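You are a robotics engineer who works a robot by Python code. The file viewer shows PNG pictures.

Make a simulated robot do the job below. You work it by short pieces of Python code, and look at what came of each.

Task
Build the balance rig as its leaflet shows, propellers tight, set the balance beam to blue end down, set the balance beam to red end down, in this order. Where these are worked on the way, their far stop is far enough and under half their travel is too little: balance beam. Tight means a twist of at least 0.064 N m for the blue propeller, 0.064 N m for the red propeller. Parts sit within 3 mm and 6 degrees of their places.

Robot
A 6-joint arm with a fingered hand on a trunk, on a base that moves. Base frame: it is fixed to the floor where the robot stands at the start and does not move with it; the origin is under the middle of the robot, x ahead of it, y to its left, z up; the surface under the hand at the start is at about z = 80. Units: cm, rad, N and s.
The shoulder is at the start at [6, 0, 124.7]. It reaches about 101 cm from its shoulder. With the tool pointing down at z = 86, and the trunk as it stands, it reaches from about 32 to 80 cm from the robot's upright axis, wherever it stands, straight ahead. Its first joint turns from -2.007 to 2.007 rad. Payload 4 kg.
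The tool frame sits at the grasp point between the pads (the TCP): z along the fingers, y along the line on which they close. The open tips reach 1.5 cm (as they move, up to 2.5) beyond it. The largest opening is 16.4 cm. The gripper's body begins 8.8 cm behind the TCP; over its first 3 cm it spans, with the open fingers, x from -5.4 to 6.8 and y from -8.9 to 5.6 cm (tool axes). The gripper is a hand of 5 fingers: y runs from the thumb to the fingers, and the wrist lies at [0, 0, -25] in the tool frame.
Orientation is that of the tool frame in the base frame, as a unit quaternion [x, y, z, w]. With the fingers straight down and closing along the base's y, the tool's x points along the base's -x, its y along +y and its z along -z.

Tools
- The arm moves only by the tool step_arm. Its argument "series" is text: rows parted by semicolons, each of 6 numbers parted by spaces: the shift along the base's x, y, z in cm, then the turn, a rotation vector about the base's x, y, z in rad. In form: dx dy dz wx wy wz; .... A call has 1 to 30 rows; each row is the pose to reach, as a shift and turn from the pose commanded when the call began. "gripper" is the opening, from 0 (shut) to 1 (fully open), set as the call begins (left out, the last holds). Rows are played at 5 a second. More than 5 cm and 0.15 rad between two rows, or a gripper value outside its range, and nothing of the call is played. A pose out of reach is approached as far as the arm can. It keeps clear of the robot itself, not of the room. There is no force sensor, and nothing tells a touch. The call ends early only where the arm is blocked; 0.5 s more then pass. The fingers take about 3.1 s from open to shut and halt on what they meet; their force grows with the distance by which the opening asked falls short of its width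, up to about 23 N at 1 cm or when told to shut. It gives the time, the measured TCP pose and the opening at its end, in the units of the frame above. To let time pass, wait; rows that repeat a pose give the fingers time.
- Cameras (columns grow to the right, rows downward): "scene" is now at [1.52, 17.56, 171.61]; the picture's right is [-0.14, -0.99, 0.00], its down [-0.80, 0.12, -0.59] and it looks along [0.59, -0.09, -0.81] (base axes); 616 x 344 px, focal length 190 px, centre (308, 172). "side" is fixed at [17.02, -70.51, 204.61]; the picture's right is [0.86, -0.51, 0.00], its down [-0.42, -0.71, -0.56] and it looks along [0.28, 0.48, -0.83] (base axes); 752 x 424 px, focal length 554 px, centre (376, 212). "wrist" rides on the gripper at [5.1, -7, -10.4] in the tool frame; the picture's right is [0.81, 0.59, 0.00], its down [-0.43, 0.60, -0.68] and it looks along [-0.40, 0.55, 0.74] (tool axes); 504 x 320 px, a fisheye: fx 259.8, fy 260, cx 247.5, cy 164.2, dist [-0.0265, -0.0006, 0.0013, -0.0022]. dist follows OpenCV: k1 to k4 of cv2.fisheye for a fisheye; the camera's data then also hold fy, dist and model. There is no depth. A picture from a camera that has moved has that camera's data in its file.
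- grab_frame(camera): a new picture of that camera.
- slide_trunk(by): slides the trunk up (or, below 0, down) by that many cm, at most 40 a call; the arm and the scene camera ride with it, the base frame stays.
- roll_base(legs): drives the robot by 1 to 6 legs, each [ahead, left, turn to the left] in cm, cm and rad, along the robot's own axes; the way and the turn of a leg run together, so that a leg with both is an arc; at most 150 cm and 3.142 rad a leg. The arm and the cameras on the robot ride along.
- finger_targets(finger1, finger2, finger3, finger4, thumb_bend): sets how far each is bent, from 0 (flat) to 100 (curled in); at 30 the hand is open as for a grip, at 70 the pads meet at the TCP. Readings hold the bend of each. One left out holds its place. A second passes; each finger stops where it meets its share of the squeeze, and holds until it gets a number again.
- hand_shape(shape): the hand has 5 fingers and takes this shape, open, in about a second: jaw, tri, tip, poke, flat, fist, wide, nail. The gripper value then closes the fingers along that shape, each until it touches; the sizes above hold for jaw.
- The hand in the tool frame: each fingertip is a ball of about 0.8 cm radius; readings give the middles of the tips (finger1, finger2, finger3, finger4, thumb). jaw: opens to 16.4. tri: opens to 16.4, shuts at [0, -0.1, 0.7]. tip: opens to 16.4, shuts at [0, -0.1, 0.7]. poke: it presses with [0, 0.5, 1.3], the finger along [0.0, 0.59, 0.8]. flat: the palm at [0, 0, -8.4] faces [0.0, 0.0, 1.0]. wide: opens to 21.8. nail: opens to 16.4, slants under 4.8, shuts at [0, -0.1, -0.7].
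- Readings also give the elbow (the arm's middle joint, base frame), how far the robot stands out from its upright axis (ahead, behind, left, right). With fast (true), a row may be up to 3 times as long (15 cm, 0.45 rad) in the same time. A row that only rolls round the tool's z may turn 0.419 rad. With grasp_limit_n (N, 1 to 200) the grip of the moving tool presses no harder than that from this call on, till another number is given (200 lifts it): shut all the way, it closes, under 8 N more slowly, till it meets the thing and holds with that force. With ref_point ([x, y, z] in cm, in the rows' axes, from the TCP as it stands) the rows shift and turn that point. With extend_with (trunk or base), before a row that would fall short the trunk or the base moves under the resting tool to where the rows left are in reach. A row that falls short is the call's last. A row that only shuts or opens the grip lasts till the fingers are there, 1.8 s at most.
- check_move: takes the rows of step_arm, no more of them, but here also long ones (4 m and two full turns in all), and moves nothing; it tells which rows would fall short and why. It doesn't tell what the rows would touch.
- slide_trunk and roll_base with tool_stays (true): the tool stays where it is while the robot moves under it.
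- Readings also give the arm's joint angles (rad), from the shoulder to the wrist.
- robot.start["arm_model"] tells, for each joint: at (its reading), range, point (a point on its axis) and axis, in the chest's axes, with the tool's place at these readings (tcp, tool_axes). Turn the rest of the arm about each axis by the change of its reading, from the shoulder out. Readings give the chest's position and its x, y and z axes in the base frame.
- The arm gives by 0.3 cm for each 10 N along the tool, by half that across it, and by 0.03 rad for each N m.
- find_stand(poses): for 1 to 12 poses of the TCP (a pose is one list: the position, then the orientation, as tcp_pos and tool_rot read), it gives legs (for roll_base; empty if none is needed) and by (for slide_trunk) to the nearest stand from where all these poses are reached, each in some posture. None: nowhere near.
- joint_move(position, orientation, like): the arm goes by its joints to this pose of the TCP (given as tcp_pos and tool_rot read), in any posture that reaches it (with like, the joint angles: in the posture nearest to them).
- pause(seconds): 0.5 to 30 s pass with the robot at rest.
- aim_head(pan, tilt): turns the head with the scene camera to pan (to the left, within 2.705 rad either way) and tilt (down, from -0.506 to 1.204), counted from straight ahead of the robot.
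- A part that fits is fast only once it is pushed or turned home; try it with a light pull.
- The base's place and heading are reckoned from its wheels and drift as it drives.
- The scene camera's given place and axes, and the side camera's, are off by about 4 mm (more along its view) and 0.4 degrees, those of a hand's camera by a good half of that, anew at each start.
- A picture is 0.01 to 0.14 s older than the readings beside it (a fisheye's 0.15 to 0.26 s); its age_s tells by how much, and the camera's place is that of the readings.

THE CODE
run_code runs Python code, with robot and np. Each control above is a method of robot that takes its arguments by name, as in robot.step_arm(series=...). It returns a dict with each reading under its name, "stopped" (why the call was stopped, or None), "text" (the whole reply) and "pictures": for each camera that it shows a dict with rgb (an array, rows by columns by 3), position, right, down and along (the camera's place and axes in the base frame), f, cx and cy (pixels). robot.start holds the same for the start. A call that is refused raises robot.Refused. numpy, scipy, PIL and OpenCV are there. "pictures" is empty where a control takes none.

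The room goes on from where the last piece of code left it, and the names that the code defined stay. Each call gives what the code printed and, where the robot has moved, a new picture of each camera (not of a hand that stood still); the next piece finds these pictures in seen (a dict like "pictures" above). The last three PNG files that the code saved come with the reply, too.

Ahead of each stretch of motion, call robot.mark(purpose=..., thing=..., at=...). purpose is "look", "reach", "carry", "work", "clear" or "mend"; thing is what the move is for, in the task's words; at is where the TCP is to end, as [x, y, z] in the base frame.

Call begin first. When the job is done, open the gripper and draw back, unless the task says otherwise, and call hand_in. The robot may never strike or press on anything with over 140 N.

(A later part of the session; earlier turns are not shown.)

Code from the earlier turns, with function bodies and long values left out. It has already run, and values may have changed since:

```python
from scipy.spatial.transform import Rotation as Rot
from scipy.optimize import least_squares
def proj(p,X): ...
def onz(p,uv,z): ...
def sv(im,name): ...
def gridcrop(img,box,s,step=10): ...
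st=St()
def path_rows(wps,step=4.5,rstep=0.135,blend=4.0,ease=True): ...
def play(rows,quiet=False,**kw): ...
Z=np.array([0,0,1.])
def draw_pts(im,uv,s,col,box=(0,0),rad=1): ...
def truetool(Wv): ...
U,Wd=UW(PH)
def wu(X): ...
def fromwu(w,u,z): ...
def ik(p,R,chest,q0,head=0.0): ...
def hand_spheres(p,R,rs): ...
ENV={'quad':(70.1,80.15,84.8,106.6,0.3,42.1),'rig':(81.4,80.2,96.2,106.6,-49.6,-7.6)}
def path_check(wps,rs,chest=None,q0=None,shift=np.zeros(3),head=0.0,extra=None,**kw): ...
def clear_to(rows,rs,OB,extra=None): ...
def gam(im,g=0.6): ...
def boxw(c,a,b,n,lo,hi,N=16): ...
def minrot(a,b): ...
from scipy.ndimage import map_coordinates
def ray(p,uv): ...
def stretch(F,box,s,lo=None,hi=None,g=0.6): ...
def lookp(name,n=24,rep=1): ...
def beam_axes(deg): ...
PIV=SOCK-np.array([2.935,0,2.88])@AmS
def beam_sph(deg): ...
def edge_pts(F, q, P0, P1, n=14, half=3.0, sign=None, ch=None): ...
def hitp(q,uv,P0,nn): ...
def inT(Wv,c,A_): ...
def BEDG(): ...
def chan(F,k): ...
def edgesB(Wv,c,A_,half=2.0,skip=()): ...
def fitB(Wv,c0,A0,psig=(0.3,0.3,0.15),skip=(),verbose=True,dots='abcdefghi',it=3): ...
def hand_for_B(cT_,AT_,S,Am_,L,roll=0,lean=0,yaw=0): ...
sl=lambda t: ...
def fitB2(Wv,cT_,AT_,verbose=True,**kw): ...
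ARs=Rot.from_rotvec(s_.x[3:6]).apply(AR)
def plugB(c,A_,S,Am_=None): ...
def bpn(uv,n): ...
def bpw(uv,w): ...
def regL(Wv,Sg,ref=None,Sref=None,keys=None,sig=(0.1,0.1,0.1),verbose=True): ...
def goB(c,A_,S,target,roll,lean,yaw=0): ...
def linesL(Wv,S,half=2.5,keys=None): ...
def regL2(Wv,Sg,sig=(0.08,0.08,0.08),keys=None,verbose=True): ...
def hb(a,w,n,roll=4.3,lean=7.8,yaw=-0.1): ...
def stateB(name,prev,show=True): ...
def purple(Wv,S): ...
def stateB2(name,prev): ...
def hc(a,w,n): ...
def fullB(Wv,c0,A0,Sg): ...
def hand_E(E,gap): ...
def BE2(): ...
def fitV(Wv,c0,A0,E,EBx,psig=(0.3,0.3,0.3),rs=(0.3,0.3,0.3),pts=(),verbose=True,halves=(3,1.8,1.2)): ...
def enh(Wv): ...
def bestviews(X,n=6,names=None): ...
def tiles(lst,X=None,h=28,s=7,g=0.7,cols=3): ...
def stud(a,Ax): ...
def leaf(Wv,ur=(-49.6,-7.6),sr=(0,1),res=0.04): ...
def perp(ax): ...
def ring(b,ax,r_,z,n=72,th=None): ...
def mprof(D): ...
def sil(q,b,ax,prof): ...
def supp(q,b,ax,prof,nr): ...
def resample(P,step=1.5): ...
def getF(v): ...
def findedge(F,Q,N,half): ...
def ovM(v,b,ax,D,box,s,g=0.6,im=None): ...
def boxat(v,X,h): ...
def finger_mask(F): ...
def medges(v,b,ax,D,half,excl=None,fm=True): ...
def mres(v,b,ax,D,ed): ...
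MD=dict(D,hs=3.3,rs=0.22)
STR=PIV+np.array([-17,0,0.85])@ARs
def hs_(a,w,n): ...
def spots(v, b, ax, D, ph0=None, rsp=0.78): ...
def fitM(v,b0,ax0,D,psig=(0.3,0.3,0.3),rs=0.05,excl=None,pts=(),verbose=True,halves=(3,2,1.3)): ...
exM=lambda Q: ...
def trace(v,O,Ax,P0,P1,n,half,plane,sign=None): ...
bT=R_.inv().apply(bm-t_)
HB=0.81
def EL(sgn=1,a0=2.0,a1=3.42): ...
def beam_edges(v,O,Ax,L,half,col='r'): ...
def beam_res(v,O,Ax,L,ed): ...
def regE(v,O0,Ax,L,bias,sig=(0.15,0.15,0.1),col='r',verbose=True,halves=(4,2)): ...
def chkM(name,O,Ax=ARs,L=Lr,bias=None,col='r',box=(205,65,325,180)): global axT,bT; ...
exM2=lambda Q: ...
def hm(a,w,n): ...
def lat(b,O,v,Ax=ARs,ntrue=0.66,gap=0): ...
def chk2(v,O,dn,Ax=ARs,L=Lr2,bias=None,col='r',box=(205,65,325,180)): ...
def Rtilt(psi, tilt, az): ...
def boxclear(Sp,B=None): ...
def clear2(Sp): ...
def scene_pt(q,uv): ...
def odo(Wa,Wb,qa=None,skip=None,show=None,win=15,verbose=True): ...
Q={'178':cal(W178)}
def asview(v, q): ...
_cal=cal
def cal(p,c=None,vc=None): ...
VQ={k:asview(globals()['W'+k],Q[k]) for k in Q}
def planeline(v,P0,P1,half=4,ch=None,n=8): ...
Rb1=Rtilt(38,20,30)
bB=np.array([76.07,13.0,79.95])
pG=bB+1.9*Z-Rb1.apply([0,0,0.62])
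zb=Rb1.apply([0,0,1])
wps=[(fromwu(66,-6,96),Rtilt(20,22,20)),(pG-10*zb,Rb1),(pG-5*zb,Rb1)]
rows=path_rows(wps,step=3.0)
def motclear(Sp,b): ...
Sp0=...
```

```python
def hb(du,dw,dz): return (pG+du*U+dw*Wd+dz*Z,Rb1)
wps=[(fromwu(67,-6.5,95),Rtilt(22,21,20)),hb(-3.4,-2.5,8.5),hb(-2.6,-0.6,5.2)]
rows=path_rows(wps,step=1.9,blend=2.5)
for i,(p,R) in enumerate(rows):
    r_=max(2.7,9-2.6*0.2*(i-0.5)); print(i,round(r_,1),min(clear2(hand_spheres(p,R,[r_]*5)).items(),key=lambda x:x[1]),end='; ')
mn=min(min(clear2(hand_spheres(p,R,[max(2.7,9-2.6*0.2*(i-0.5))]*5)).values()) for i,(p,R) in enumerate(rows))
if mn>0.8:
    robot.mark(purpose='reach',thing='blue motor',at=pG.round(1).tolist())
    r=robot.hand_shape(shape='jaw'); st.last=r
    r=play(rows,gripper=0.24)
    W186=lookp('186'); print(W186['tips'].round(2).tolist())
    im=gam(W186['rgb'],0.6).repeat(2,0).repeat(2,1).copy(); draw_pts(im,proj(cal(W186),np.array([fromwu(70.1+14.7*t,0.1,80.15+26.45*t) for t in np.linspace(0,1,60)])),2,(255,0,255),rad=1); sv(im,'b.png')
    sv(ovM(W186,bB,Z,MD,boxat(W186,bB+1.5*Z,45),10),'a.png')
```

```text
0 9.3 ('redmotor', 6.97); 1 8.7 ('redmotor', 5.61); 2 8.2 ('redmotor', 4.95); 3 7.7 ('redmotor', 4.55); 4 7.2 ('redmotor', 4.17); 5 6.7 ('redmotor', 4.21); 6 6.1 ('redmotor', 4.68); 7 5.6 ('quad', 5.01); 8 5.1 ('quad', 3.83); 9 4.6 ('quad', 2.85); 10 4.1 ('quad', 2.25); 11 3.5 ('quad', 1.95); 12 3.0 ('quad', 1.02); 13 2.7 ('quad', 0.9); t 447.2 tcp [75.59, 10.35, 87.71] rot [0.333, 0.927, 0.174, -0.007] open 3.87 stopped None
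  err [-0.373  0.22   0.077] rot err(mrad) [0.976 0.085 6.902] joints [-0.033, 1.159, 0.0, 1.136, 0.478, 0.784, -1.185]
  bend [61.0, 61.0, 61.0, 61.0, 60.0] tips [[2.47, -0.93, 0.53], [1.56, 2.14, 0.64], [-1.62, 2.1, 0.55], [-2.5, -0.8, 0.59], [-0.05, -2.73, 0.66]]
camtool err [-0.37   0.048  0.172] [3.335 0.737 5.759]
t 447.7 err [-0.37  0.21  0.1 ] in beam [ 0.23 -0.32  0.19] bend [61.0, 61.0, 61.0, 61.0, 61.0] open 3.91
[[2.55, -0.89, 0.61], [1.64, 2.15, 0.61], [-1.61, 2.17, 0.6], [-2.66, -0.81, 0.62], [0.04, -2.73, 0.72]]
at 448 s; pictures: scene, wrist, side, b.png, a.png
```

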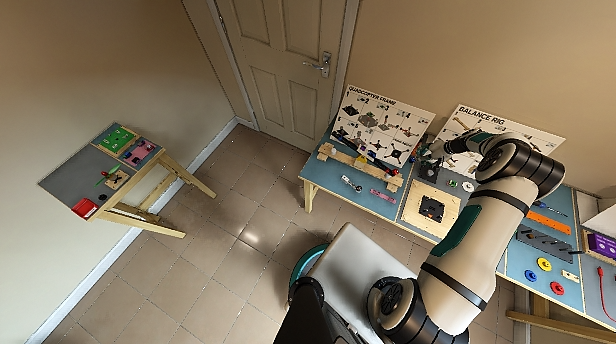

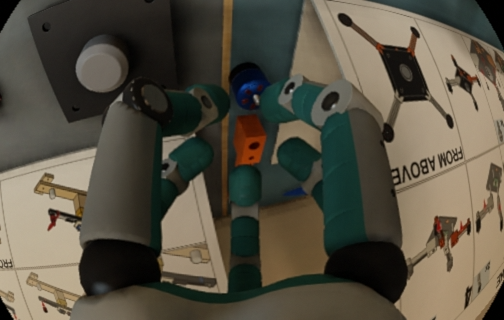

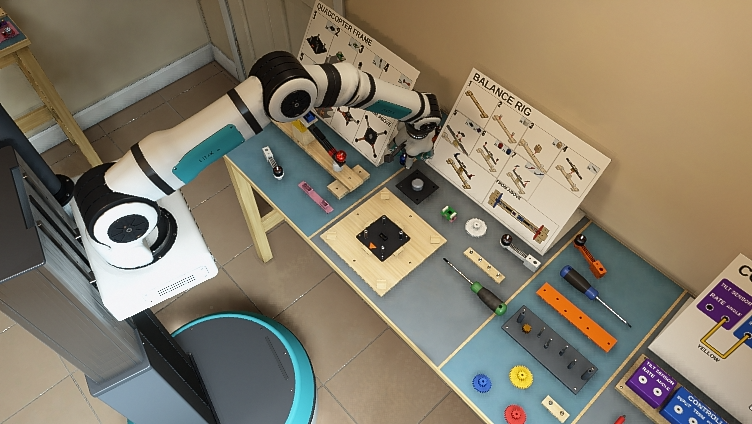

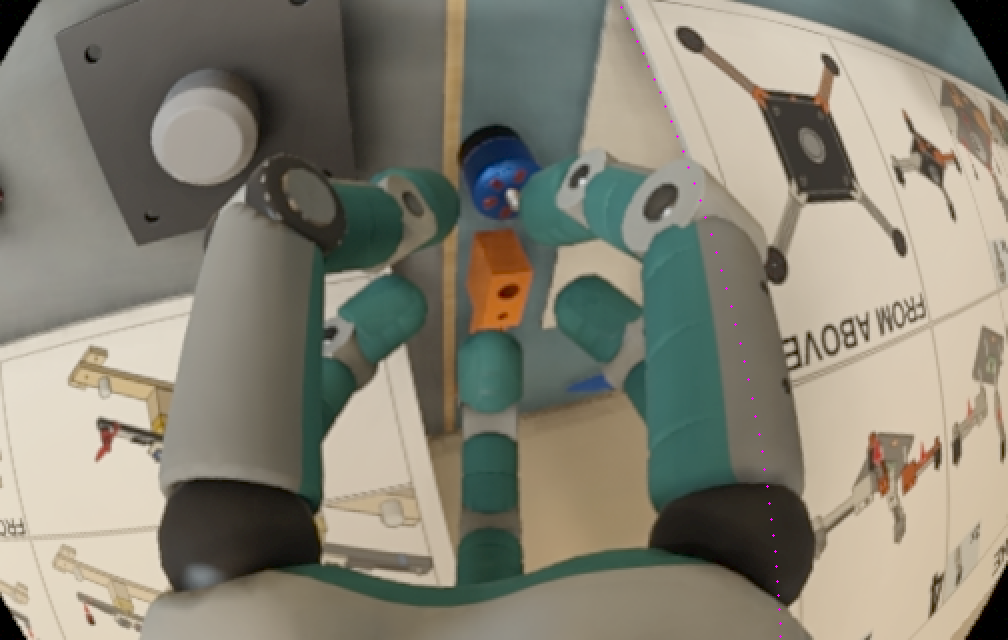

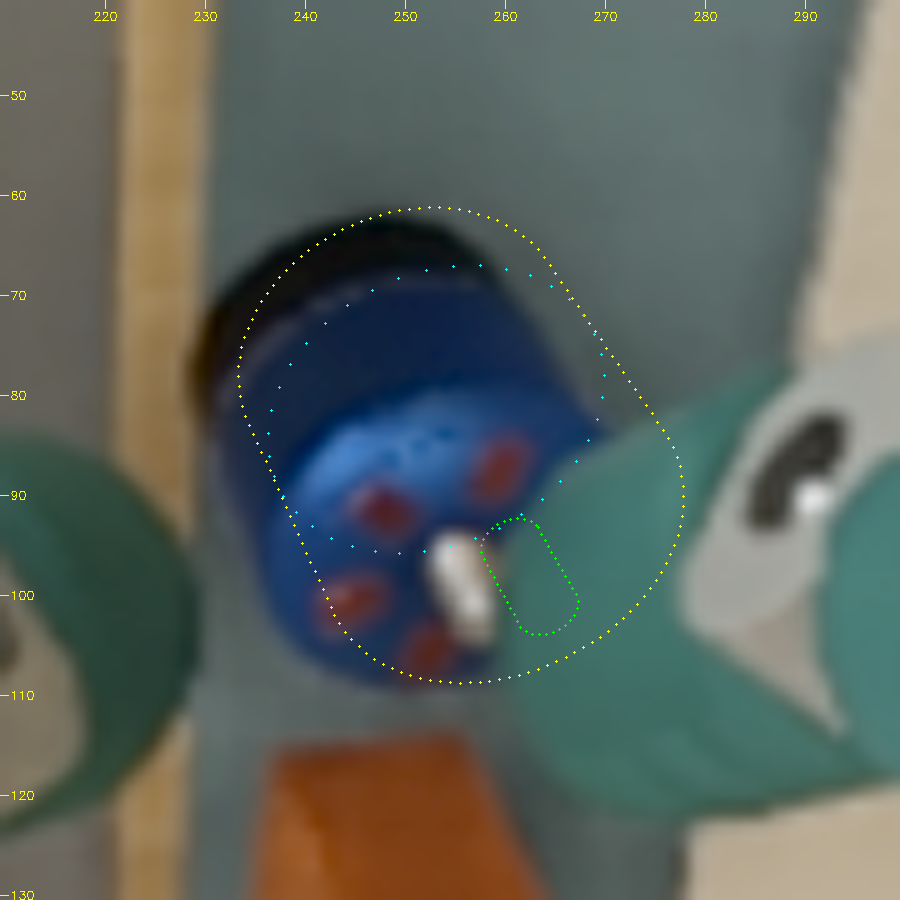

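```python
q=cal(W186); b0=bB-0.42*U+0.1*Wd
exB=lambda Q:(Q[:,0]>258)&(Q[:,1]>82)|(Q[:,1]>106)&(Q[:,0]>255)
bB1,ax1,ed=fitM(W186,b0,Z,MD,psig=(0.5,0.5,0.002),rs=0.001,excl=exB); print(bB1,wu(bB1))
bB2,ax2,ed=fitM(W186,bB1,Z,MD,psig=(0.5,0.5,0.5),rs=0.001,excl=exB); print(bB2,wu(bB2))
box=boxat(W186,bB1+1.5*Z,40); im=ovM(W186,bB1,Z,MD,box,10); draw_pts(im,ed['E'],10,(255,0,255),box,2); sv(im,'a.png')
for uv in [(296,41),(289,73),(278,128)]: print('foot edge',wu(onz(q,uv,80.2)).round(2))
for uv in [(237,115.5),(256,114)]: print('orange base',wu(onz(q,uv,79.95)).round(2))
nn=26.45*Wd-14.7*Z
box=(285,0,375,100); sv(gridcrop(gam(W186['rgb'],0.8),box,9,10),'b.png')
```

```text
motor: bottom in tool [ 0.354 -0.549  8.047] axis [ 0.131  0.319 -0.939] sd [0.009 0.009 0.002 0.001 0.001] rms 0.25 62
[76.173 12.604 79.95 ] [77.123 -3.629 79.95 ]
motor: bottom in tool [ 0.344 -0.538  8.081] axis [ 0.131  0.319 -0.939] sd [0.021 0.048 0.07  0.001 0.001] rms 0.25 61
[76.19  12.617 79.921] [77.143 -3.62  79.921]
foot edge [74.05  0.06 80.2 ]
foot edge [76.99 -0.01 80.2 ]
foot edge [83.3   0.02 80.2 ]
orange base [81.12 -4.08 79.95]
orange base [81.29 -2.33 79.95]
at 448 s; pictures: a.png, b.png
```

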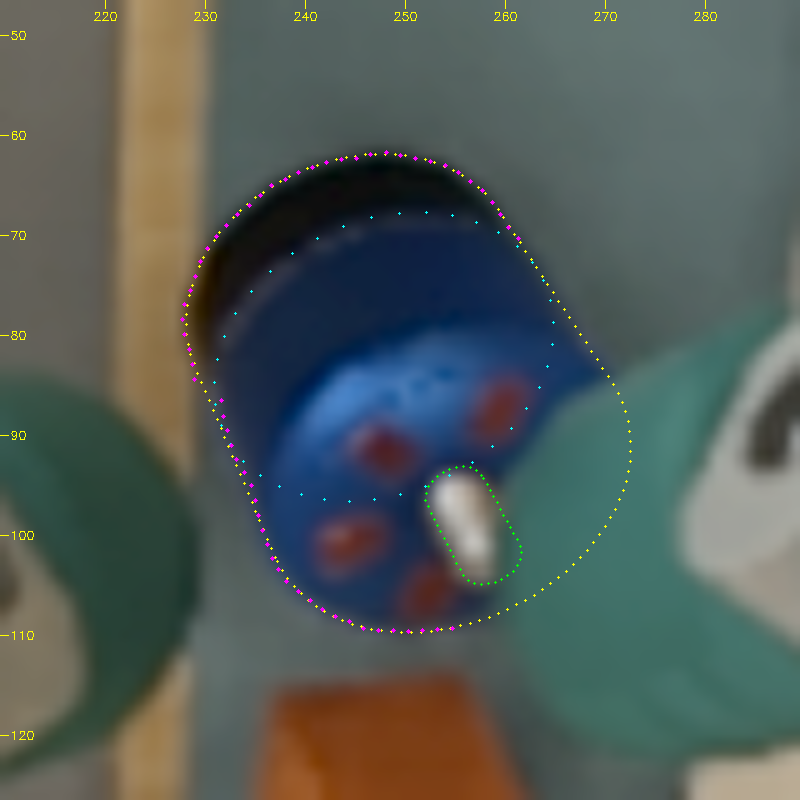

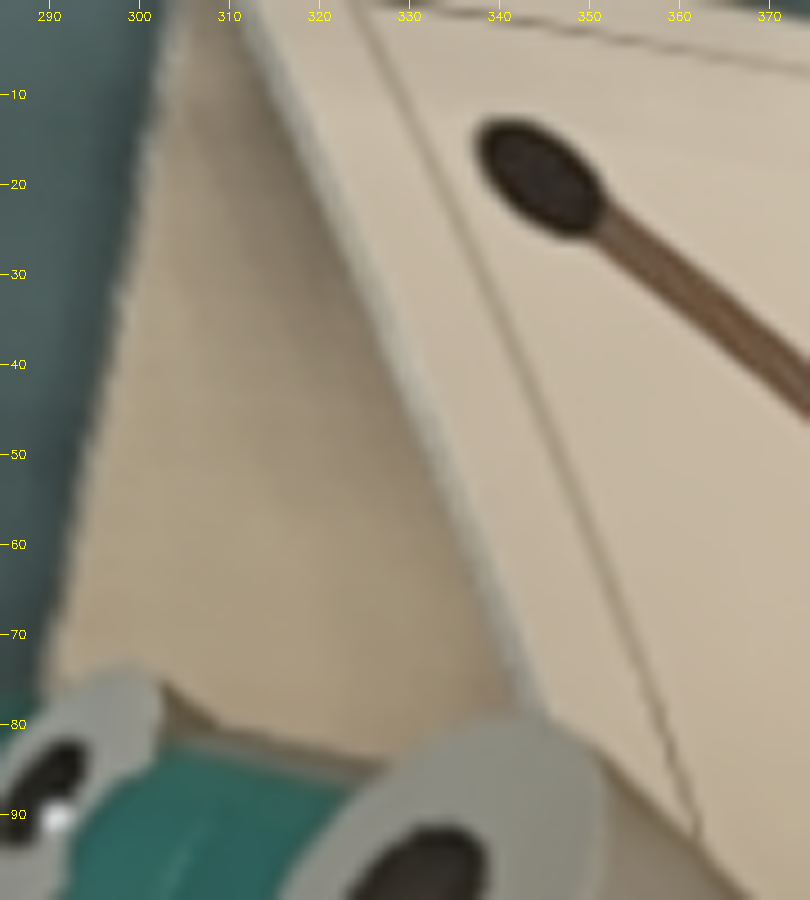

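```python
bB=np.array([76.18,12.61,79.95]); Rb1=Rtilt(38,19,30); pG=bB+1.87*Z-Rb1.apply([0,0,0.62]); ENV['quad']=(70.1,80.15,84.8,106.6,0.0,42.1)
wps=[hb(-1.7,-0.1,3.5),hb(-1.2,0,2.3),hb(-0.7,-0.05,1.4),hb(-0.25,0,0.7),hb(0,-0.05,0)]
for p,R in wps:
    Sp=hand_spheres(p,R,[2.7]*5); c_=clear2(Sp); print(c_['quad'],c_['orange'],c_['table'],motclear(Sp,bB))
robot.mark(purpose='reach',thing='blue motor',at=pG.round(1).tolist())
r=play(wps)
W187=lookp('187'); print(W187['tips'].round(2).tolist())
sv(ovM(W187,bB,Z,MD,boxat(W187,bB+1.5*Z,55),9),'a.png')
```

```text
0.64 2.29 3.56 2.17
0.68 1.18 2.36 1.12
0.58 0.66 1.46 0.55
0.43 0.36 0.76 0.46
0.45 0.15 0.06 0.47
t 449.0 tcp [75.62, 12.49, 82.41] rot [0.334, 0.928, 0.166, -0.007] open 3.91 stopped None
  err [-0.449  0.083  0.004] rot err(mrad) [2.432 0.478 5.813] joints [-0.072, 1.281, 0.0, 1.044, 0.469, 0.745, -1.152]
  bend [61.0, 61.0, 61.0, 61.0, 61.0] tips [[2.55, -0.89, 0.61], [1.64, 2.15, 0.61], [-1.61, 2.17, 0.6], [-2.66, -0.81, 0.62], [-0.03, -2.71, 0.61]]
camtool err [-0.438 -0.038  0.051] [ 4.591 -0.51   5.443]
t 449.5 err [-0.46  0.08 -0.01] in beam [ 0.17 -0.43  0.06] bend [61.0, 61.0, 61.0, 61.0, 60.0] open 3.99
[[2.55, -0.89, 0.61], [1.64, 2.15, 0.61], [-1.61, 2.17, 0.6], [-2.66, -0.81, 0.62], [-0.03, -2.71, 0.61]]
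at 449 s; pictures: scene, wrist, side, a.png
```

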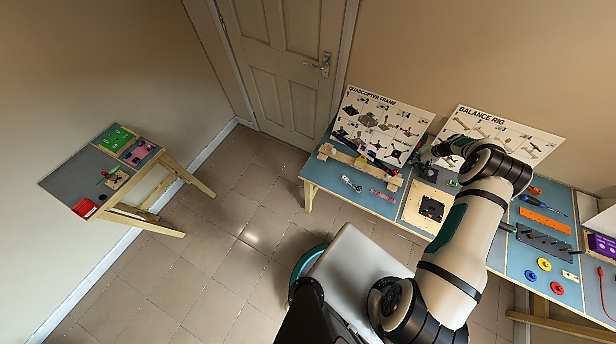

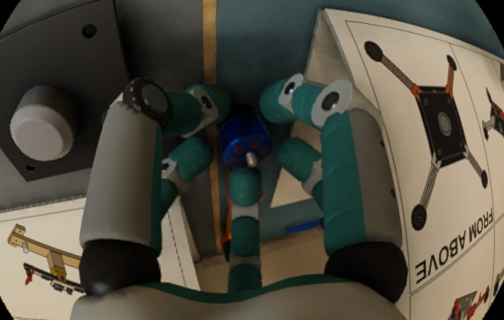

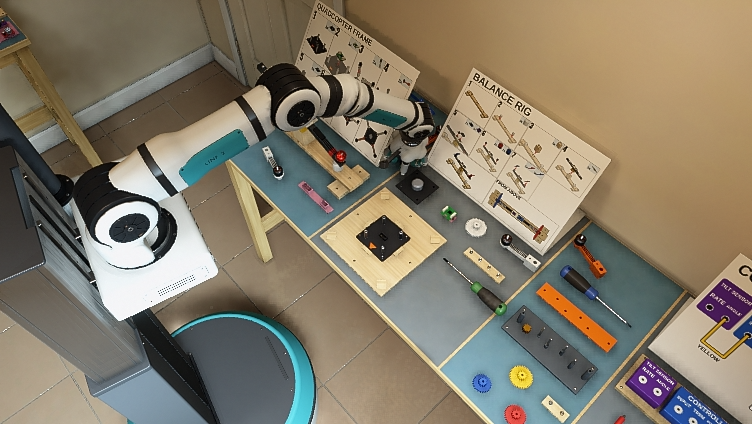

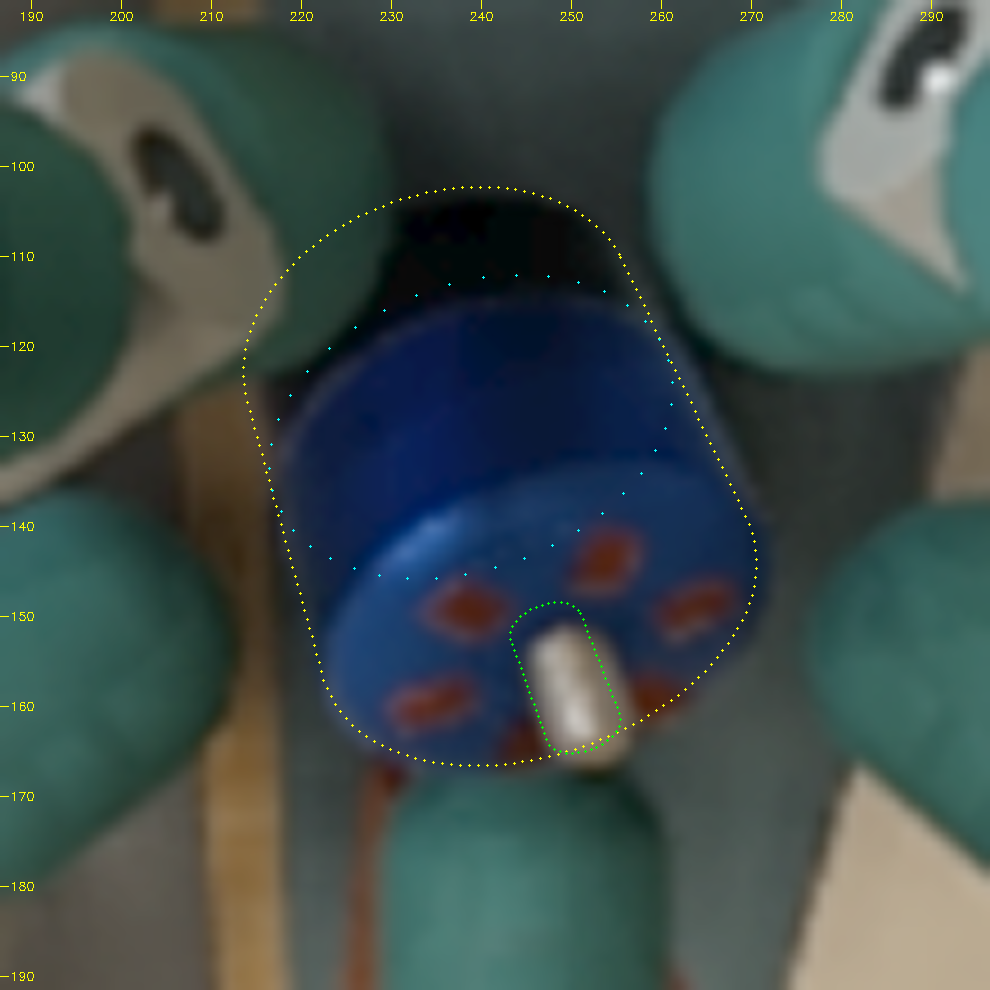

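```python
exB2=lambda Q:((Q[:,0]<230)&(Q[:,1]<126))|((Q[:,1]>163)&(Q[:,0]>226)&(Q[:,0]<262))
Q187=odo(W186,W187); V187=asview(W187,Q187)
b187,ax187,ed=fitM(W187,bB+[0.05,0.05,0],Z,MD,psig=(0.3,0.3,0.3),rs=0.002,excl=exB2); print(b187)
b187q,_,ed=fitM(V187,bB,Z,MD,psig=(0.3,0.3,0.3),rs=0.002,excl=exB2,verbose=False); print(b187q)
r=play([(st.p,st.R)],gripper=0.0)
W188=lookp('188'); print(W188['tips'].round(2).tolist())
sv(ovM(W188,b187,Z,MD,boxat(W188,bB+1.5*Z,55),9,g=0.5),'a.png')
```

```text
odo inl 24 / 166 corr [-0.052 -0.078 -0.164] [ 1.  -1.9  0.8] sd [0.008 0.012 0.015]
motor: bottom in tool [-0.168 -0.526  2.236] axis [ 0.125  0.306 -0.944] sd [0.02  0.047 0.046 0.002 0.002] rms 0.56 76
[76.093 12.628 80.114]
[76.061 12.571 79.972]
t 450.9 tcp [75.6, 12.48, 82.38] rot [0.334, 0.928, 0.166, -0.007] open 2.55 stopped None
  err [-0.469  0.073 -0.026] rot err(mrad) [2.432 0.478 5.813] joints [-0.072, 1.281, 0.0, 1.044, 0.469, 0.745, -1.152]
  bend [65.0, 65.0, 65.0, 65.0, 64.0] tips [[1.82, -0.59, 0.48], [1.14, 1.52, 0.6], [-1.15, 1.5, 0.58], [-1.81, -0.63, 0.62], [0.01, -1.9, 0.56]]
camtool err [-0.448 -0.048  0.042] [ 4.801 -0.425  5.254]
t 451.4 err [-0.47  0.07 -0.03] in beam [ 0.17 -0.44  0.03] bend [65.0, 65.0, 65.0, 65.0, 64.0] open 2.55
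[[1.82, -0.59, 0.48], [1.14, 1.52, 0.6], [-1.15, 1.5, 0.58], [-1.81, -0.63, 0.62], [0.01, -1.9, 0.56]]
at 451 s; pictures: scene, wrist, side, a.png
```

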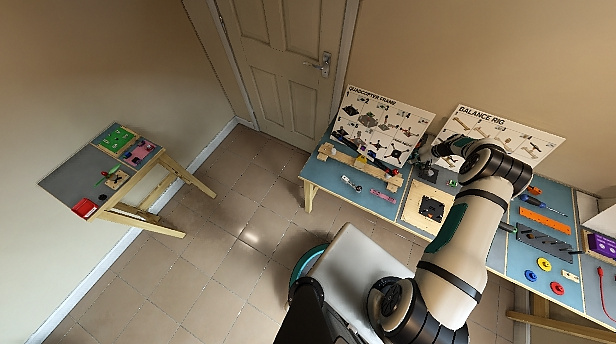

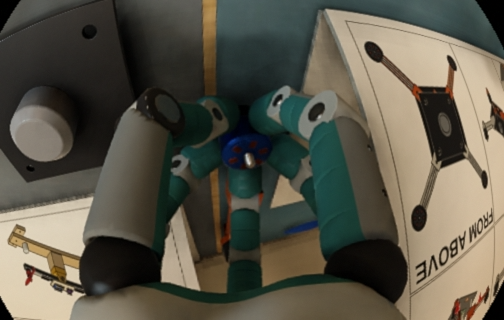

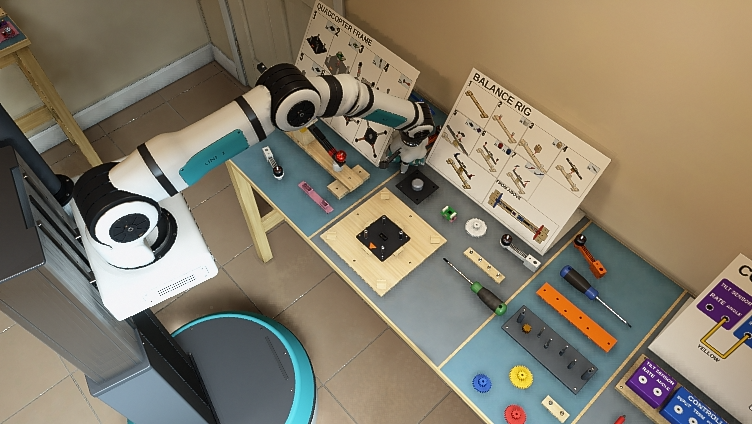

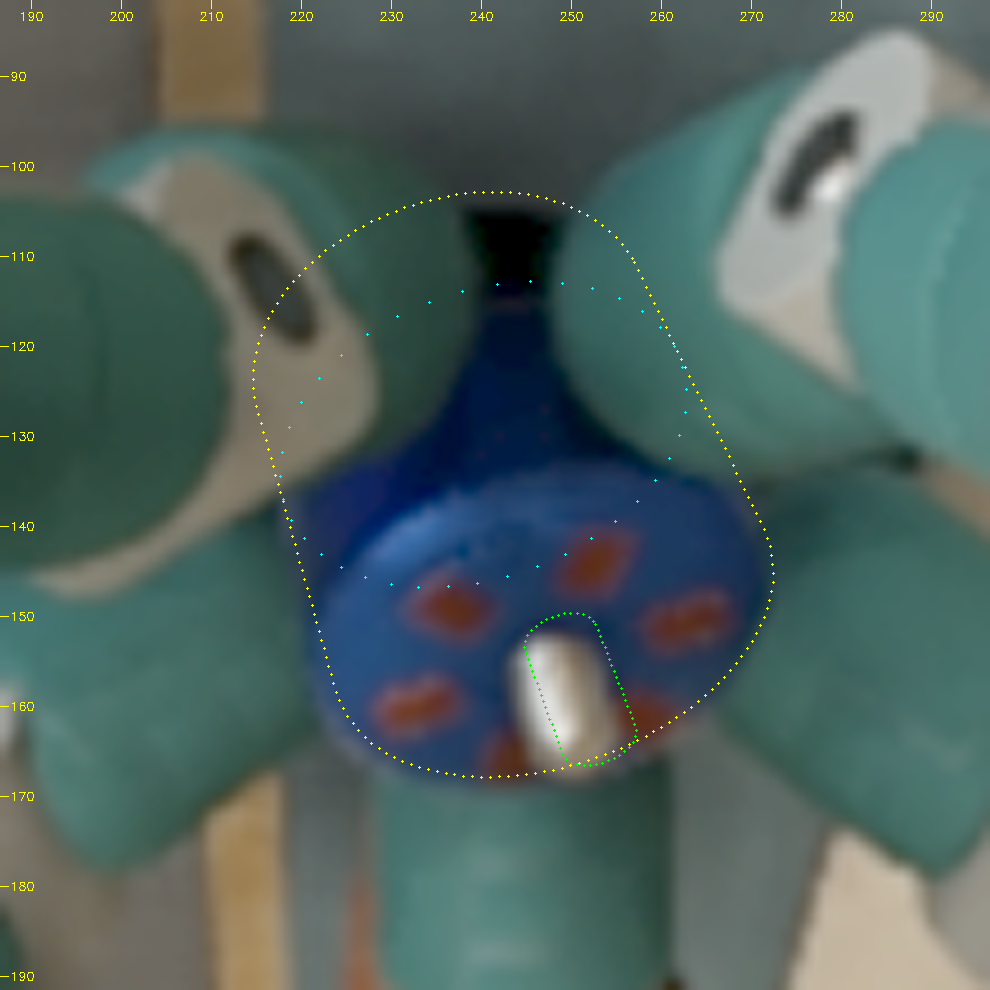

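```python
t_,R_=truetool(W188); bT=R_.inv().apply(b187+[0.03,-0.06,0]-t_); axT=R_.inv().apply(Z); print(bT,axT)
def beamrot(deg): return Rot.from_matrix(beam_axes(deg).T@beam_axes(0))
def hbl(deg,a,w,n,base=None):
    # commanded pose putting the held motor's bottom at (a,w,n) from the blue stud's foot, beam at deg
    R=beamrot(deg)*Rb1; Ax=beam_axes(deg); return (PIV+(np.array([16.85,0,0.85] if base is None else base)+[a,w,n])@Ax-R.apply(bT),R)
wps=[hb(-0.25,0,0.9),hb(-0.9,-0.05,1.9),hb(-2.0,-0.3,4.2),hb(-3.0,-3.0,9),(fromwu(65,2,101),beamrot(8)*Rb1),(fromwu(60.5,24,107),beamrot(18)*Rb1),hbl(20.8,-1.0,0,5.5),hbl(20.8,0,0,3.2)]
path_check(wps,[1.9]*5,blend=1.5)
rows=path_rows(wps[:3],step=1.5,blend=0.5,ease=False)
_p,_R=st.p.copy(),st.R; st.p,st.R=rows[-1]; rows+=path_rows(wps[3:],blend=3.0); st.p,st.R=_p,_R
print([min(clear2(hand_spheres(p,R,[1.9]*5)).values()) for p,R in rows])
path_check([hbl(d,0,0,0.9) for d in (20.8,10,0,-10,-20.8)],[1.9]*5,q0=ik(*wps[-1],np.array(st.last['chest position']),np.array(st.last['joint angles']),0.0)[0])
```

```text
[-0.229 -0.551  2.22 ] [ 0.125  0.306 -0.944]
15 rows; ik ok True hand {'wall': 18.0, 'table': 2.5, 'quad': 0.9, 'rig': 3.5} arm {'wall': 22.8, 'table': 23.6, 'quad': 10.8, 'rig': 16.6} 
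  q end [-0.593  0.626  0.     1.773  1.096  0.591 -1.145] qmin [-0.593  0.513  0.     1.045  0.448  0.591 -1.275] qmax [-0.016  1.253  0.     1.863  1.096  0.786 -1.133]
[0.7, 0.89, 0.99, 1.16, 1.73, 3.76, 4.78, 6.99, 7.25, 8.43, 9.58, 11.72, 14.33, 16.63, 18.12, 18.12, 17.67, 17.07]
17 rows; ik ok True hand {'wall': 18.8, 'table': 1.4, 'quad': -1.2, 'rig': 5.0} arm {'wall': 23.5, 'table': 22.4, 'quad': 9.3, 'rig': 16.7} 
  q end [-0.892  1.03   0.     1.289 -0.233  0.755  0.153] qmin [-0.892  0.688  0.     1.095 -0.233  0.48  -1.236] qmax [-0.085  1.248  0.     1.745  1.093  0.755  0.153]
at 451 s; pictures: none, as the robot has not moved
```

```python
Lb,Db=beam_sph(20.8); print(clear_to(rows,[1.9]*5,np.vstack([Lb,Db])))
robot.mark(purpose='carry',thing='blue motor',at=hbl(20.8,0,0,0.9)[0].round(1).tolist())
r=play(rows)
W189=lookp('189'); print(W189['tips'].round(2).tolist())
sv(gam(W189['rgb'],0.6).repeat(2,0).repeat(2,1),'b.png')
t_,R_=truetool(W189); STB=PIV+np.array([16.85,0,0.85])@ARs
box=(190,45,310,180); im=ovM(W189,t_+R_.apply(bT),R_.apply(axT),MD,box,8,g=0.5); draw_pts(im,proj(cal(W189),np.vstack([ring(STB,ARs[2],0.4,0.9,20),boxw(STB,*ARs,[-4,-HB,-2*HB],[1.8,HB,0])])),8,(255,0,255),box,1); sv(im,'a.png')
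```

```text
[11.2 11.6 12.  12.4 12.5 12.8 11.8 10.9 11.2 11.7  9.9  8.7  7.8  7.1  7.   7.3  4.9  3.1]
t 455.5 tcp [51.47, 46.2, 104.55] rot [0.333, 0.884, 0.313, -0.099] open 2.54 stopped None
  err [-0.455  0.163  0.173] rot err(mrad) [-1.391 -4.472  6.027] joints [-0.602, 0.613, 0.0, 1.782, 1.094, 0.59, -1.148]
  bend [65.0, 65.0, 65.0, 65.0, 64.0] tips [[1.68, -0.64, 0.45], [1.14, 1.52, 0.6], [-1.15, 1.5, 0.58], [-1.81, -0.63, 0.62], [0.01, -1.9, 0.56]]
camtool err [-0.29  -0.025  0.022] [ 0.653 -5.023  6.342]
t 456.0 err [-0.35  0.02  0.14] in beam [ 0.04 -0.34  0.17] bend [65.0, 65.0, 65.0, 65.0, 64.0] open 2.54
[[1.68, -0.64, 0.45], [1.14, 1.52, 0.6], [-1.15, 1.5, 0.58], [-1.81, -0.63, 0.62], [0.01, -1.9, 0.56]]
at 456 s; pictures: scene, wrist, side, b.png, a.png
```

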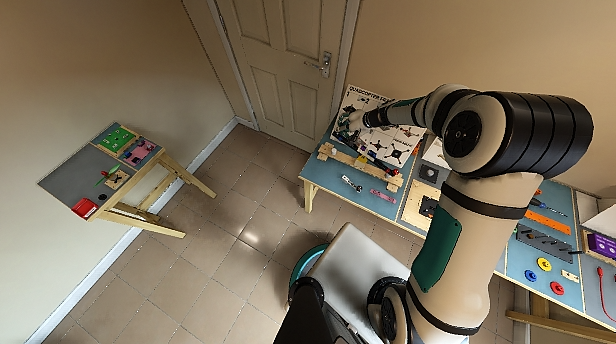

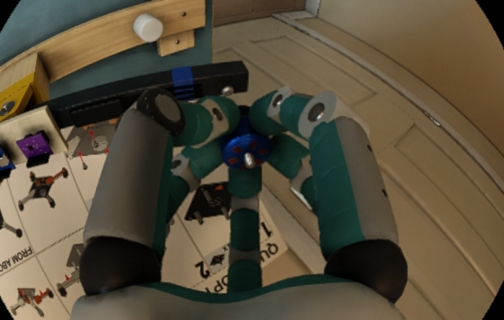

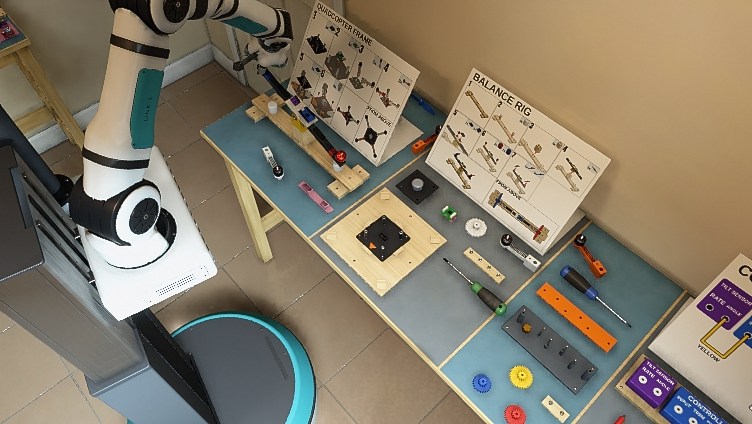

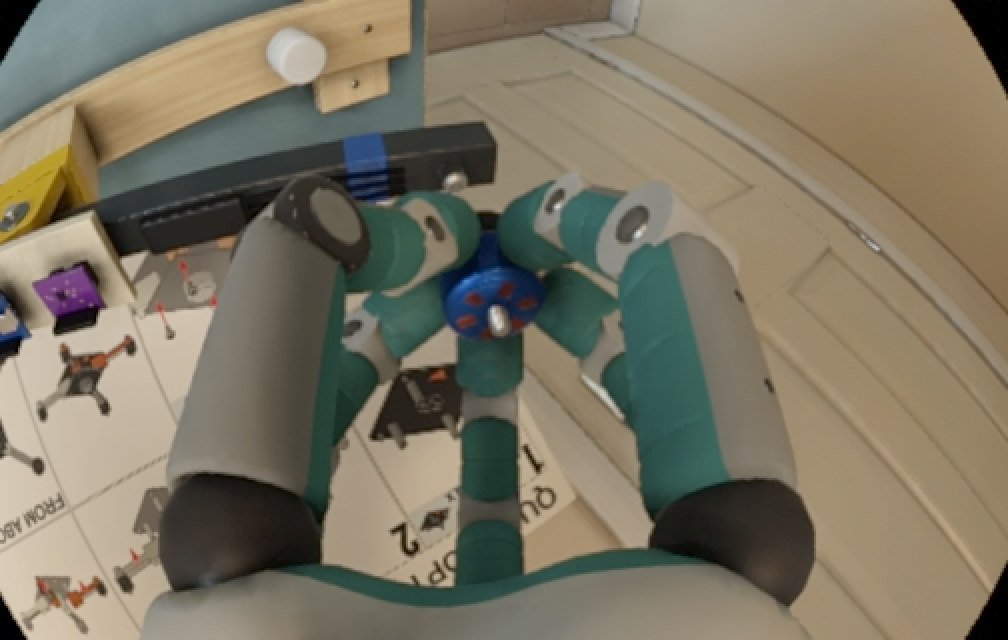

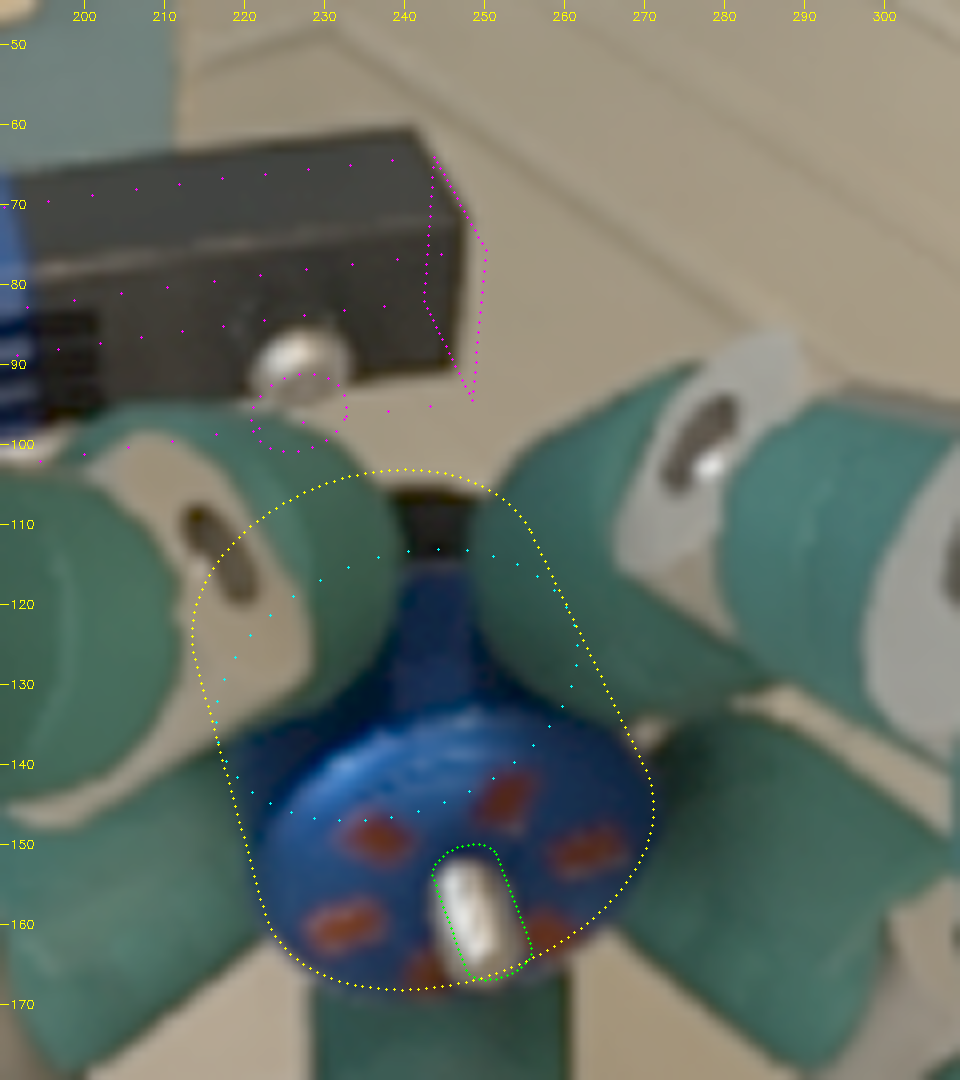

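```python
def blobc(F,uv,r_=5.5):
    g=(F[...,0]+3)/(F[...,2]+12); up=4; ax=np.arange(-r_*up,r_*up+1)/up
    for i in range(4):
        X,Y=np.meshgrid(uv[0]+ax,uv[1]+ax); p_=map_coordinates(g,[Y,X],order=1); m=(X-uv[0])**2/1.1+(Y-uv[1])**2/0.7<r_**2; lo=np.percentile(p_[m],25); hi=np.percentile(p_[m],95)
        w_=np.clip((p_-lo)/(hi-lo)-0.35,0,0.4)*m; uv=np.array([(X*w_).sum(),(Y*w_).sum()])/w_.sum()
    return uv
def vedge(F,u,v,half=2.5,du=2):
    Q=np.array([[u+k,v] for k in np.linspace(-du,du,5)]); E,g,ok=findedge(F,Q,np.tile([0,-1.],(5,1)),half); return E[:,1].mean()
win187=np.array([blobc(W187['F'],np.array(x)) for x in [(238,149),(253.5,144.3),(263.5,149.5),(234.3,159.7)]])
def mfeat(v,win0,vb,vf):
    F=v['F']; return dict(win=np.array([blobc(F,x) for x in win0]),vb=vedge(F,243.5,vb),vf=vedge(F,243.5,vf))
f187=mfeat(W187,win187,103.5,114); f188=mfeat(W188,win187+[-1.3,0.3],105,115); f189=mfeat(W189,win187+[-1.5,0.5],105.5,115.5); print(f187,f188,f189,sep='\n')
# reference pose in 187: silhouette + windows regular
q=cal(W187); P=np.array([onz(q,u,b187[2]+MD['hc']) for u in win187]); 
def cf(x): return np.linalg.norm(P[:,:2]-x[:2],axis=1)-x[2]
s_=least_squares(cf,[*b187[:2],0.8]); print('window circle',s_.x,b187,np.degrees(np.arctan2(*(P[:,:2]-s_.x[:2]).T[::-1])))
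sv(np.hstack([ovM(W187,b187,Z,MD,(210,95,280,175),8,g=0.45),stretch(W187['F'],(210,95,280,175),8,lo=0,hi=45)]),'a.png')
```

```text
{'win': array([[238.69 , 149.414],
       [253.903, 143.943],
       [263.817, 149.111],
       [234.601, 159.817]]), 'vb': np.float64(103.22), 'vf': np.float64(114.32000000000001)}
{'win': array([[236.732, 149.242],
       [252.61 , 144.221],
       [262.833, 150.734],
       [232.747, 160.165]]), 'vb': np.float64(104.5), 'vf': np.float64(114.47999999999999)}
{'win': array([[236.84 , 149.479],
       [252.811, 144.539],
       [262.924, 151.05 ],
       [232.624, 160.397]]), 'vb': np.float64(104.74000000000001), 'vf': np.float64(114.46)}
window circle [76.272 12.706  0.825] [76.093 12.628 80.114] [-121.63   178.64   119.357  -62.888]
at 456 s; pictures: a.png
```

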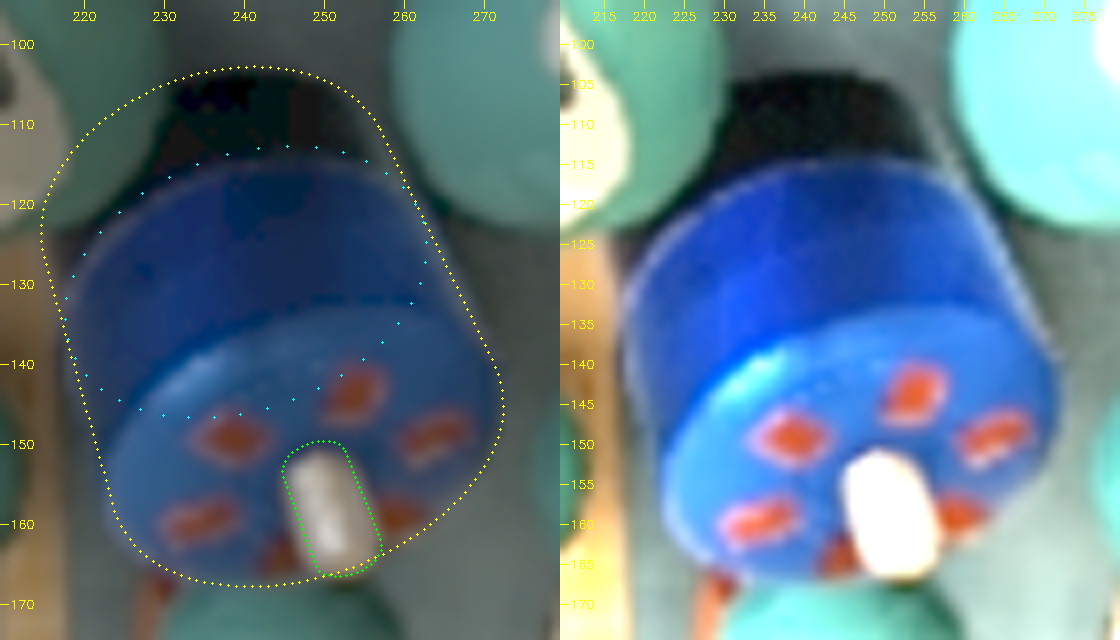

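```python
HW=2.67; RW=0.825
def shaftc(F,uv,r_=11):
    g=np.minimum(F[...,0],F[...,1]); up=3; ax=np.arange(-r_*up,r_*up+1)/up; X,Y=np.meshgrid(uv[0]+ax,uv[1]+ax); p_=map_coordinates(g,[Y,X],order=1)
    th=np.percentile(p_,97)*0.3; m=(p_>th)&(Y<uv[1]+4); lab,n=__import__('scipy').ndimage.label(m); m=lab==lab[r_*up,r_*up]; return np.array([X[m].mean(),Y[m].mean()])
def fitW(v,b0,ax0,ph0,win,idx,ed=None,vb=None,vf=None,tipc=None,psig=0.3,rs=0.05,bias=None):
    q=cal(v); e1,e2=perp(ax0); B0=np.array([e1,e2,ax0]); t_,R_=truetool(v)
    def un(x):
        Rr_=Rot.from_rotvec(x[3:]@B0); B=Rr_.apply(B0); return b0+x[:3]@B0+1.8*(ax0-B[2]),B
    def parts(x):
        b,B=un(x); th=ph0+np.array(idx)*np.pi/3; Pw=b+HW*B[2]+RW*(np.cos(th)[:,None]*B[0]+np.sin(th)[:,None]*B[1]); out={'win':(proj(q,Pw)-win).ravel()}
        for nm,z,val in (('vb',0,vb),('vf',MD['hf'],vf)):
            if val is None: continue
            d=q['position']-b; t0=np.arctan2(d@perp(B[2])[1],d@perp(B[2])[0]); uv=proj(q,ring(b,B[2],MD['Rf'],z,th=t0+np.linspace(-1,1,41))); o=np.argsort(uv[:,0]); out[nm]=np.array([np.interp(243.5,uv[o,0],uv[o,1])-val])
        if bias: out={k:x-bias.get(k,0) for k,x in out.items()}
        if ed is not None: out['sil']=mres(v,b,B[2],MD,ed)*0.4
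        if tipc is not None:
            bt=R_.inv().apply(b-t_); at=R_.inv().apply(B[2]); out['tips']=((bt+at*(tipc[2]-bt[2])/at[2])[:2]-tipc[:2])/0.05*0.25
        return out
    s_=least_squares(lambda x:np.r_[np.concatenate(list(parts(x).values()))/0.25,x[:3]/psig,x[3:5]/rs,x[5]/0.3],np.zeros(6),loss='soft_l1'); b,B=un(s_.x); pr=parts(s_.x); sd=np.sqrt(np.diag(np.linalg.inv(s_.jac.T@s_.jac)))
    print('bottom in tool',R_.inv().apply(b-t_).round(3),'axis',R_.inv().apply(B[2]).round(3),'turn',np.degrees(s_.x[3:]).round(1),'sd',sd[:3].round(2),np.degrees(sd[3:]).round(1),{k:x.round(1).tolist() for k,x in pr.items() if k!='sil'})
    return b,B,s_.x[5],pr
e1,e2=perp(Z); P=np.array([onz(cal(W187),u,b187[2]+HW) for u in win187])-b187; ang=np.arctan2(P@e2,P@e1); print(np.degrees(ang)); ph=ang[0]; idx=np.round(((ang-ph+np.pi)%(2*np.pi)-np.pi)/(np.pi/3)).astype(int); print(idx)
ed=medges(W187,b187,Z,MD,1.8,lambda Q:exB2(Q)|((Q[:,0]>250)&(Q[:,1]<128)))
b187b,B187,dph,pr187=fitW(W187,b187,Z,ph,win187,idx,ed=ed,rs=0.003); print(b187b)
_,_,_,pr187=fitW(W187,b187b,Z,ph+dph,win187,idx,vb=f187['vb'],vf=f187['vf'],psig=1e-4,rs=1e-4)
t_,R_=truetool(W187); bT0=R_.inv().apply(b187b-t_); BT0=R_.inv().apply(np.array([e1,e2,Z]))
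def fitBM(v,f,bT_,axT_,tipc):
    t_,R_=truetool(v); ax0=R_.apply(axT_); e1w=R_.apply(BT0[0]); e1n,e2n=perp(ax0); ph0=ph+dph+np.arctan2(e1w@e2n,e1w@e1n)
    return fitW(v,t_+R_.apply(bT_),ax0,ph0,f['win'],idx,vb=f['vb'],vf=f['vf'],tipc=tipc,bias=pr187,rs=0.06)
for v,f in ((W188,f188),(W189,f189)): bm,Bm,_,_=fitBM(v,f,bT0,BT0[2],v['tips'].mean(0))
t_,R_=truetool(W189); bT=R_.inv().apply(bm-t_); axT=R_.inv().apply(Bm[2]); print('axis in beam',(Bm[2]@ARs.T).round(3),'rel nominal stud',((bm-STB)@ARs.T).round(2))
q=cal(W189)
for n_ in (-0.3,-0.15,0):
    O=STB+n_*ARs[2]; print(n_,'BT',trace(W189,O,ARs,[0.7,0.6,0],[1.3,0.6,0],3,4,2)[:,1].round(2),'FB',trace(W189,O,ARs,[-1.5,-1,-1.78],[1.2,-1,-1.78],4,4,2)[:,1].round(2),'stud',((hitp(q,(227.3,90.3),O+0.72*ARs[2],ARs[2])-STB)@ARs.T).round(2),'end',((hitp(q,(246.8,82),O,ARs[2])-STB)@ARs.T).round(2))
```

```text
[ 137.553   77.583   16.997 -164.665]
[ 0 -1 -2  1]
bottom in tool [-0.187 -0.506  2.264] axis [ 0.12   0.304 -0.945] turn [ 0.1 -0.3 -0.9] sd [0.02 0.05 0.04] [0.2 0.3 0.7] {'win': [-0.2, -0.0, 0.1, -0.2, 0.2, 0.1, -0.2, 0.3]}
[76.124 12.639 80.091]
bottom in tool [-0.187 -0.506  2.264] axis [ 0.124  0.305 -0.944] turn [ 0.  -0.   0.5] sd [0. 0. 0.] [0.  0.  0.7] {'win': [0.0, -0.0, 0.2, -0.4, 0.4, -0.2, 0.1, 0.3], 'vb': [-0.1], 'vf': [-1.3]}
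bottom in tool [-0.165 -0.427  2.155] axis [ 0.111  0.233 -0.966] turn [-2.8 -3.3 -0.5] sd [0.02 0.04 0.04] [0.7 1.1 0.9] {'win': [0.2, -0.1, -0.1, 0.1, -0.1, -0.2, -0.0, -0.0], 'vb': [-0.1], 'vf': [0.5], 'tips': [0.1, -0.1]}
bottom in tool [-0.179 -0.44   2.126] axis [ 0.116  0.238 -0.964] turn [-2.8 -3.  -1.3] sd [0.02 0.05 0.05] [0.7 1.2 1. ] {'win': [0.2, -0.1, -0.1, 0.1, -0.1, -0.1, 0.0, -0.0], 'vb': [-0.1], 'vf': [0.8], 'tips': [0.2, -0.1]}
axis in beam [-0.054 -0.053  0.997] rel nominal stud [0.04 0.06 3.46]
-0.3 BT [0.77 0.75 0.71] FB [-0.92 -0.9  -0.92 -0.91] stud [ 0.14 -0.12  0.42] end [ 1.7 -0.1 -0.3]
-0.15 BT [0.65 0.62 0.6 ] FB [-1.   -0.99 -1.01 -1.  ] stud [ 0.1  -0.23  0.57] end [ 1.65 -0.21 -0.15]
0 BT [0.53 0.49 0.48] FB [-1.09 -1.08 -1.09 -1.09] stud [ 0.07 -0.34  0.72] end [ 1.6  -0.31  0.  ]
at 456 s; pictures: none, as the robot has not moved
```

```python
dRc=minrot(Bm[2],ARs[2]); Rb2=beamrot(20.8).inv()*dRc*st.R   # hand's orientation for the level beam
def hbl(deg,a,w,n,base=(16.96,-0.17,0.65)):
    R=beamrot(deg)*Rb2; Ax=beam_axes(deg); return (PIV+(np.array(base)+[a,w,n])@Ax-R.apply(bT),R)
robot.mark(purpose='work',thing='blue motor',at=hbl(20.8,0,0,0.45)[0].round(1).tolist())
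r=play([hbl(20.8,0,0,2.4),hbl(20.8,0,0,1.7),hbl(20.8,0,0,1.25)])
W190=lookp('190'); f190=mfeat(W190,f189['win'],105,115); bm,Bm,_,_=fitBM(W190,f190,bT,axT,W190['tips'].mean(0))
OB=PIV+np.array([16.96,-0.17,0.65])@ARs
box=(170,45,310,180); im=ovM(W190,bm,Bm[2],MD,box,7,g=0.5); draw_pts(im,proj(cal(W190),np.vstack([ring(OB,ARs[2],0.4,0.72,20),boxw(OB,*ARs,[-4,-HB,-1.78],[1.55,HB,0])])),7,(255,0,255),box,1); sv(im,'a.png')
Q190=odo(W189,W190,show='b.png')
```

```text
t 457.0 tcp [51.38, 46.96, 102.39] rot [0.335, 0.893, 0.279, -0.108] open 2.54 stopped None
  err [-0.254  0.016  0.077] rot err(mrad) [ 1.954 -2.96   2.656] joints [-0.627, 0.674, 0.0, 1.712, 0.969, 0.606, -1.012]
  bend [65.0, 65.0, 65.0, 65.0, 64.0] tips [[1.68, -0.64, 0.45], [1.14, 1.52, 0.6], [-1.15, 1.5, 0.58], [-1.81, -0.63, 0.62], [0.01, -1.9, 0.56]]
camtool err [-0.208 -0.032  0.148] [ 4.62  -2.348  2.949]
t 457.5 err [-0.25  0.02  0.07] in beam [ 0.04 -0.25  0.09] bend [65.0, 65.0, 65.0, 65.0, 64.0] open 2.54
bottom in tool [-0.19  -0.391  2.13 ] axis [ 0.121  0.219 -0.968] turn [-1.  -0.5 -1.3] sd [0.02 0.04 0.05] [0.8 1.1 0.9] {'win': [0.1, -0.2, -0.1, 0.0, -0.1, -0.0, 0.0, 0.1], 'vb': [-0.2], 'vf': [1.0], 'tips': [0.2, -0.0]}
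odo inl 72 / 173 corr [-0.013  0.025 -0.049] [-0.3 -2.6 -0.4] sd [0.027 0.034 0.039]
at 457 s; pictures: scene, wrist, side, a.png, b.png
```

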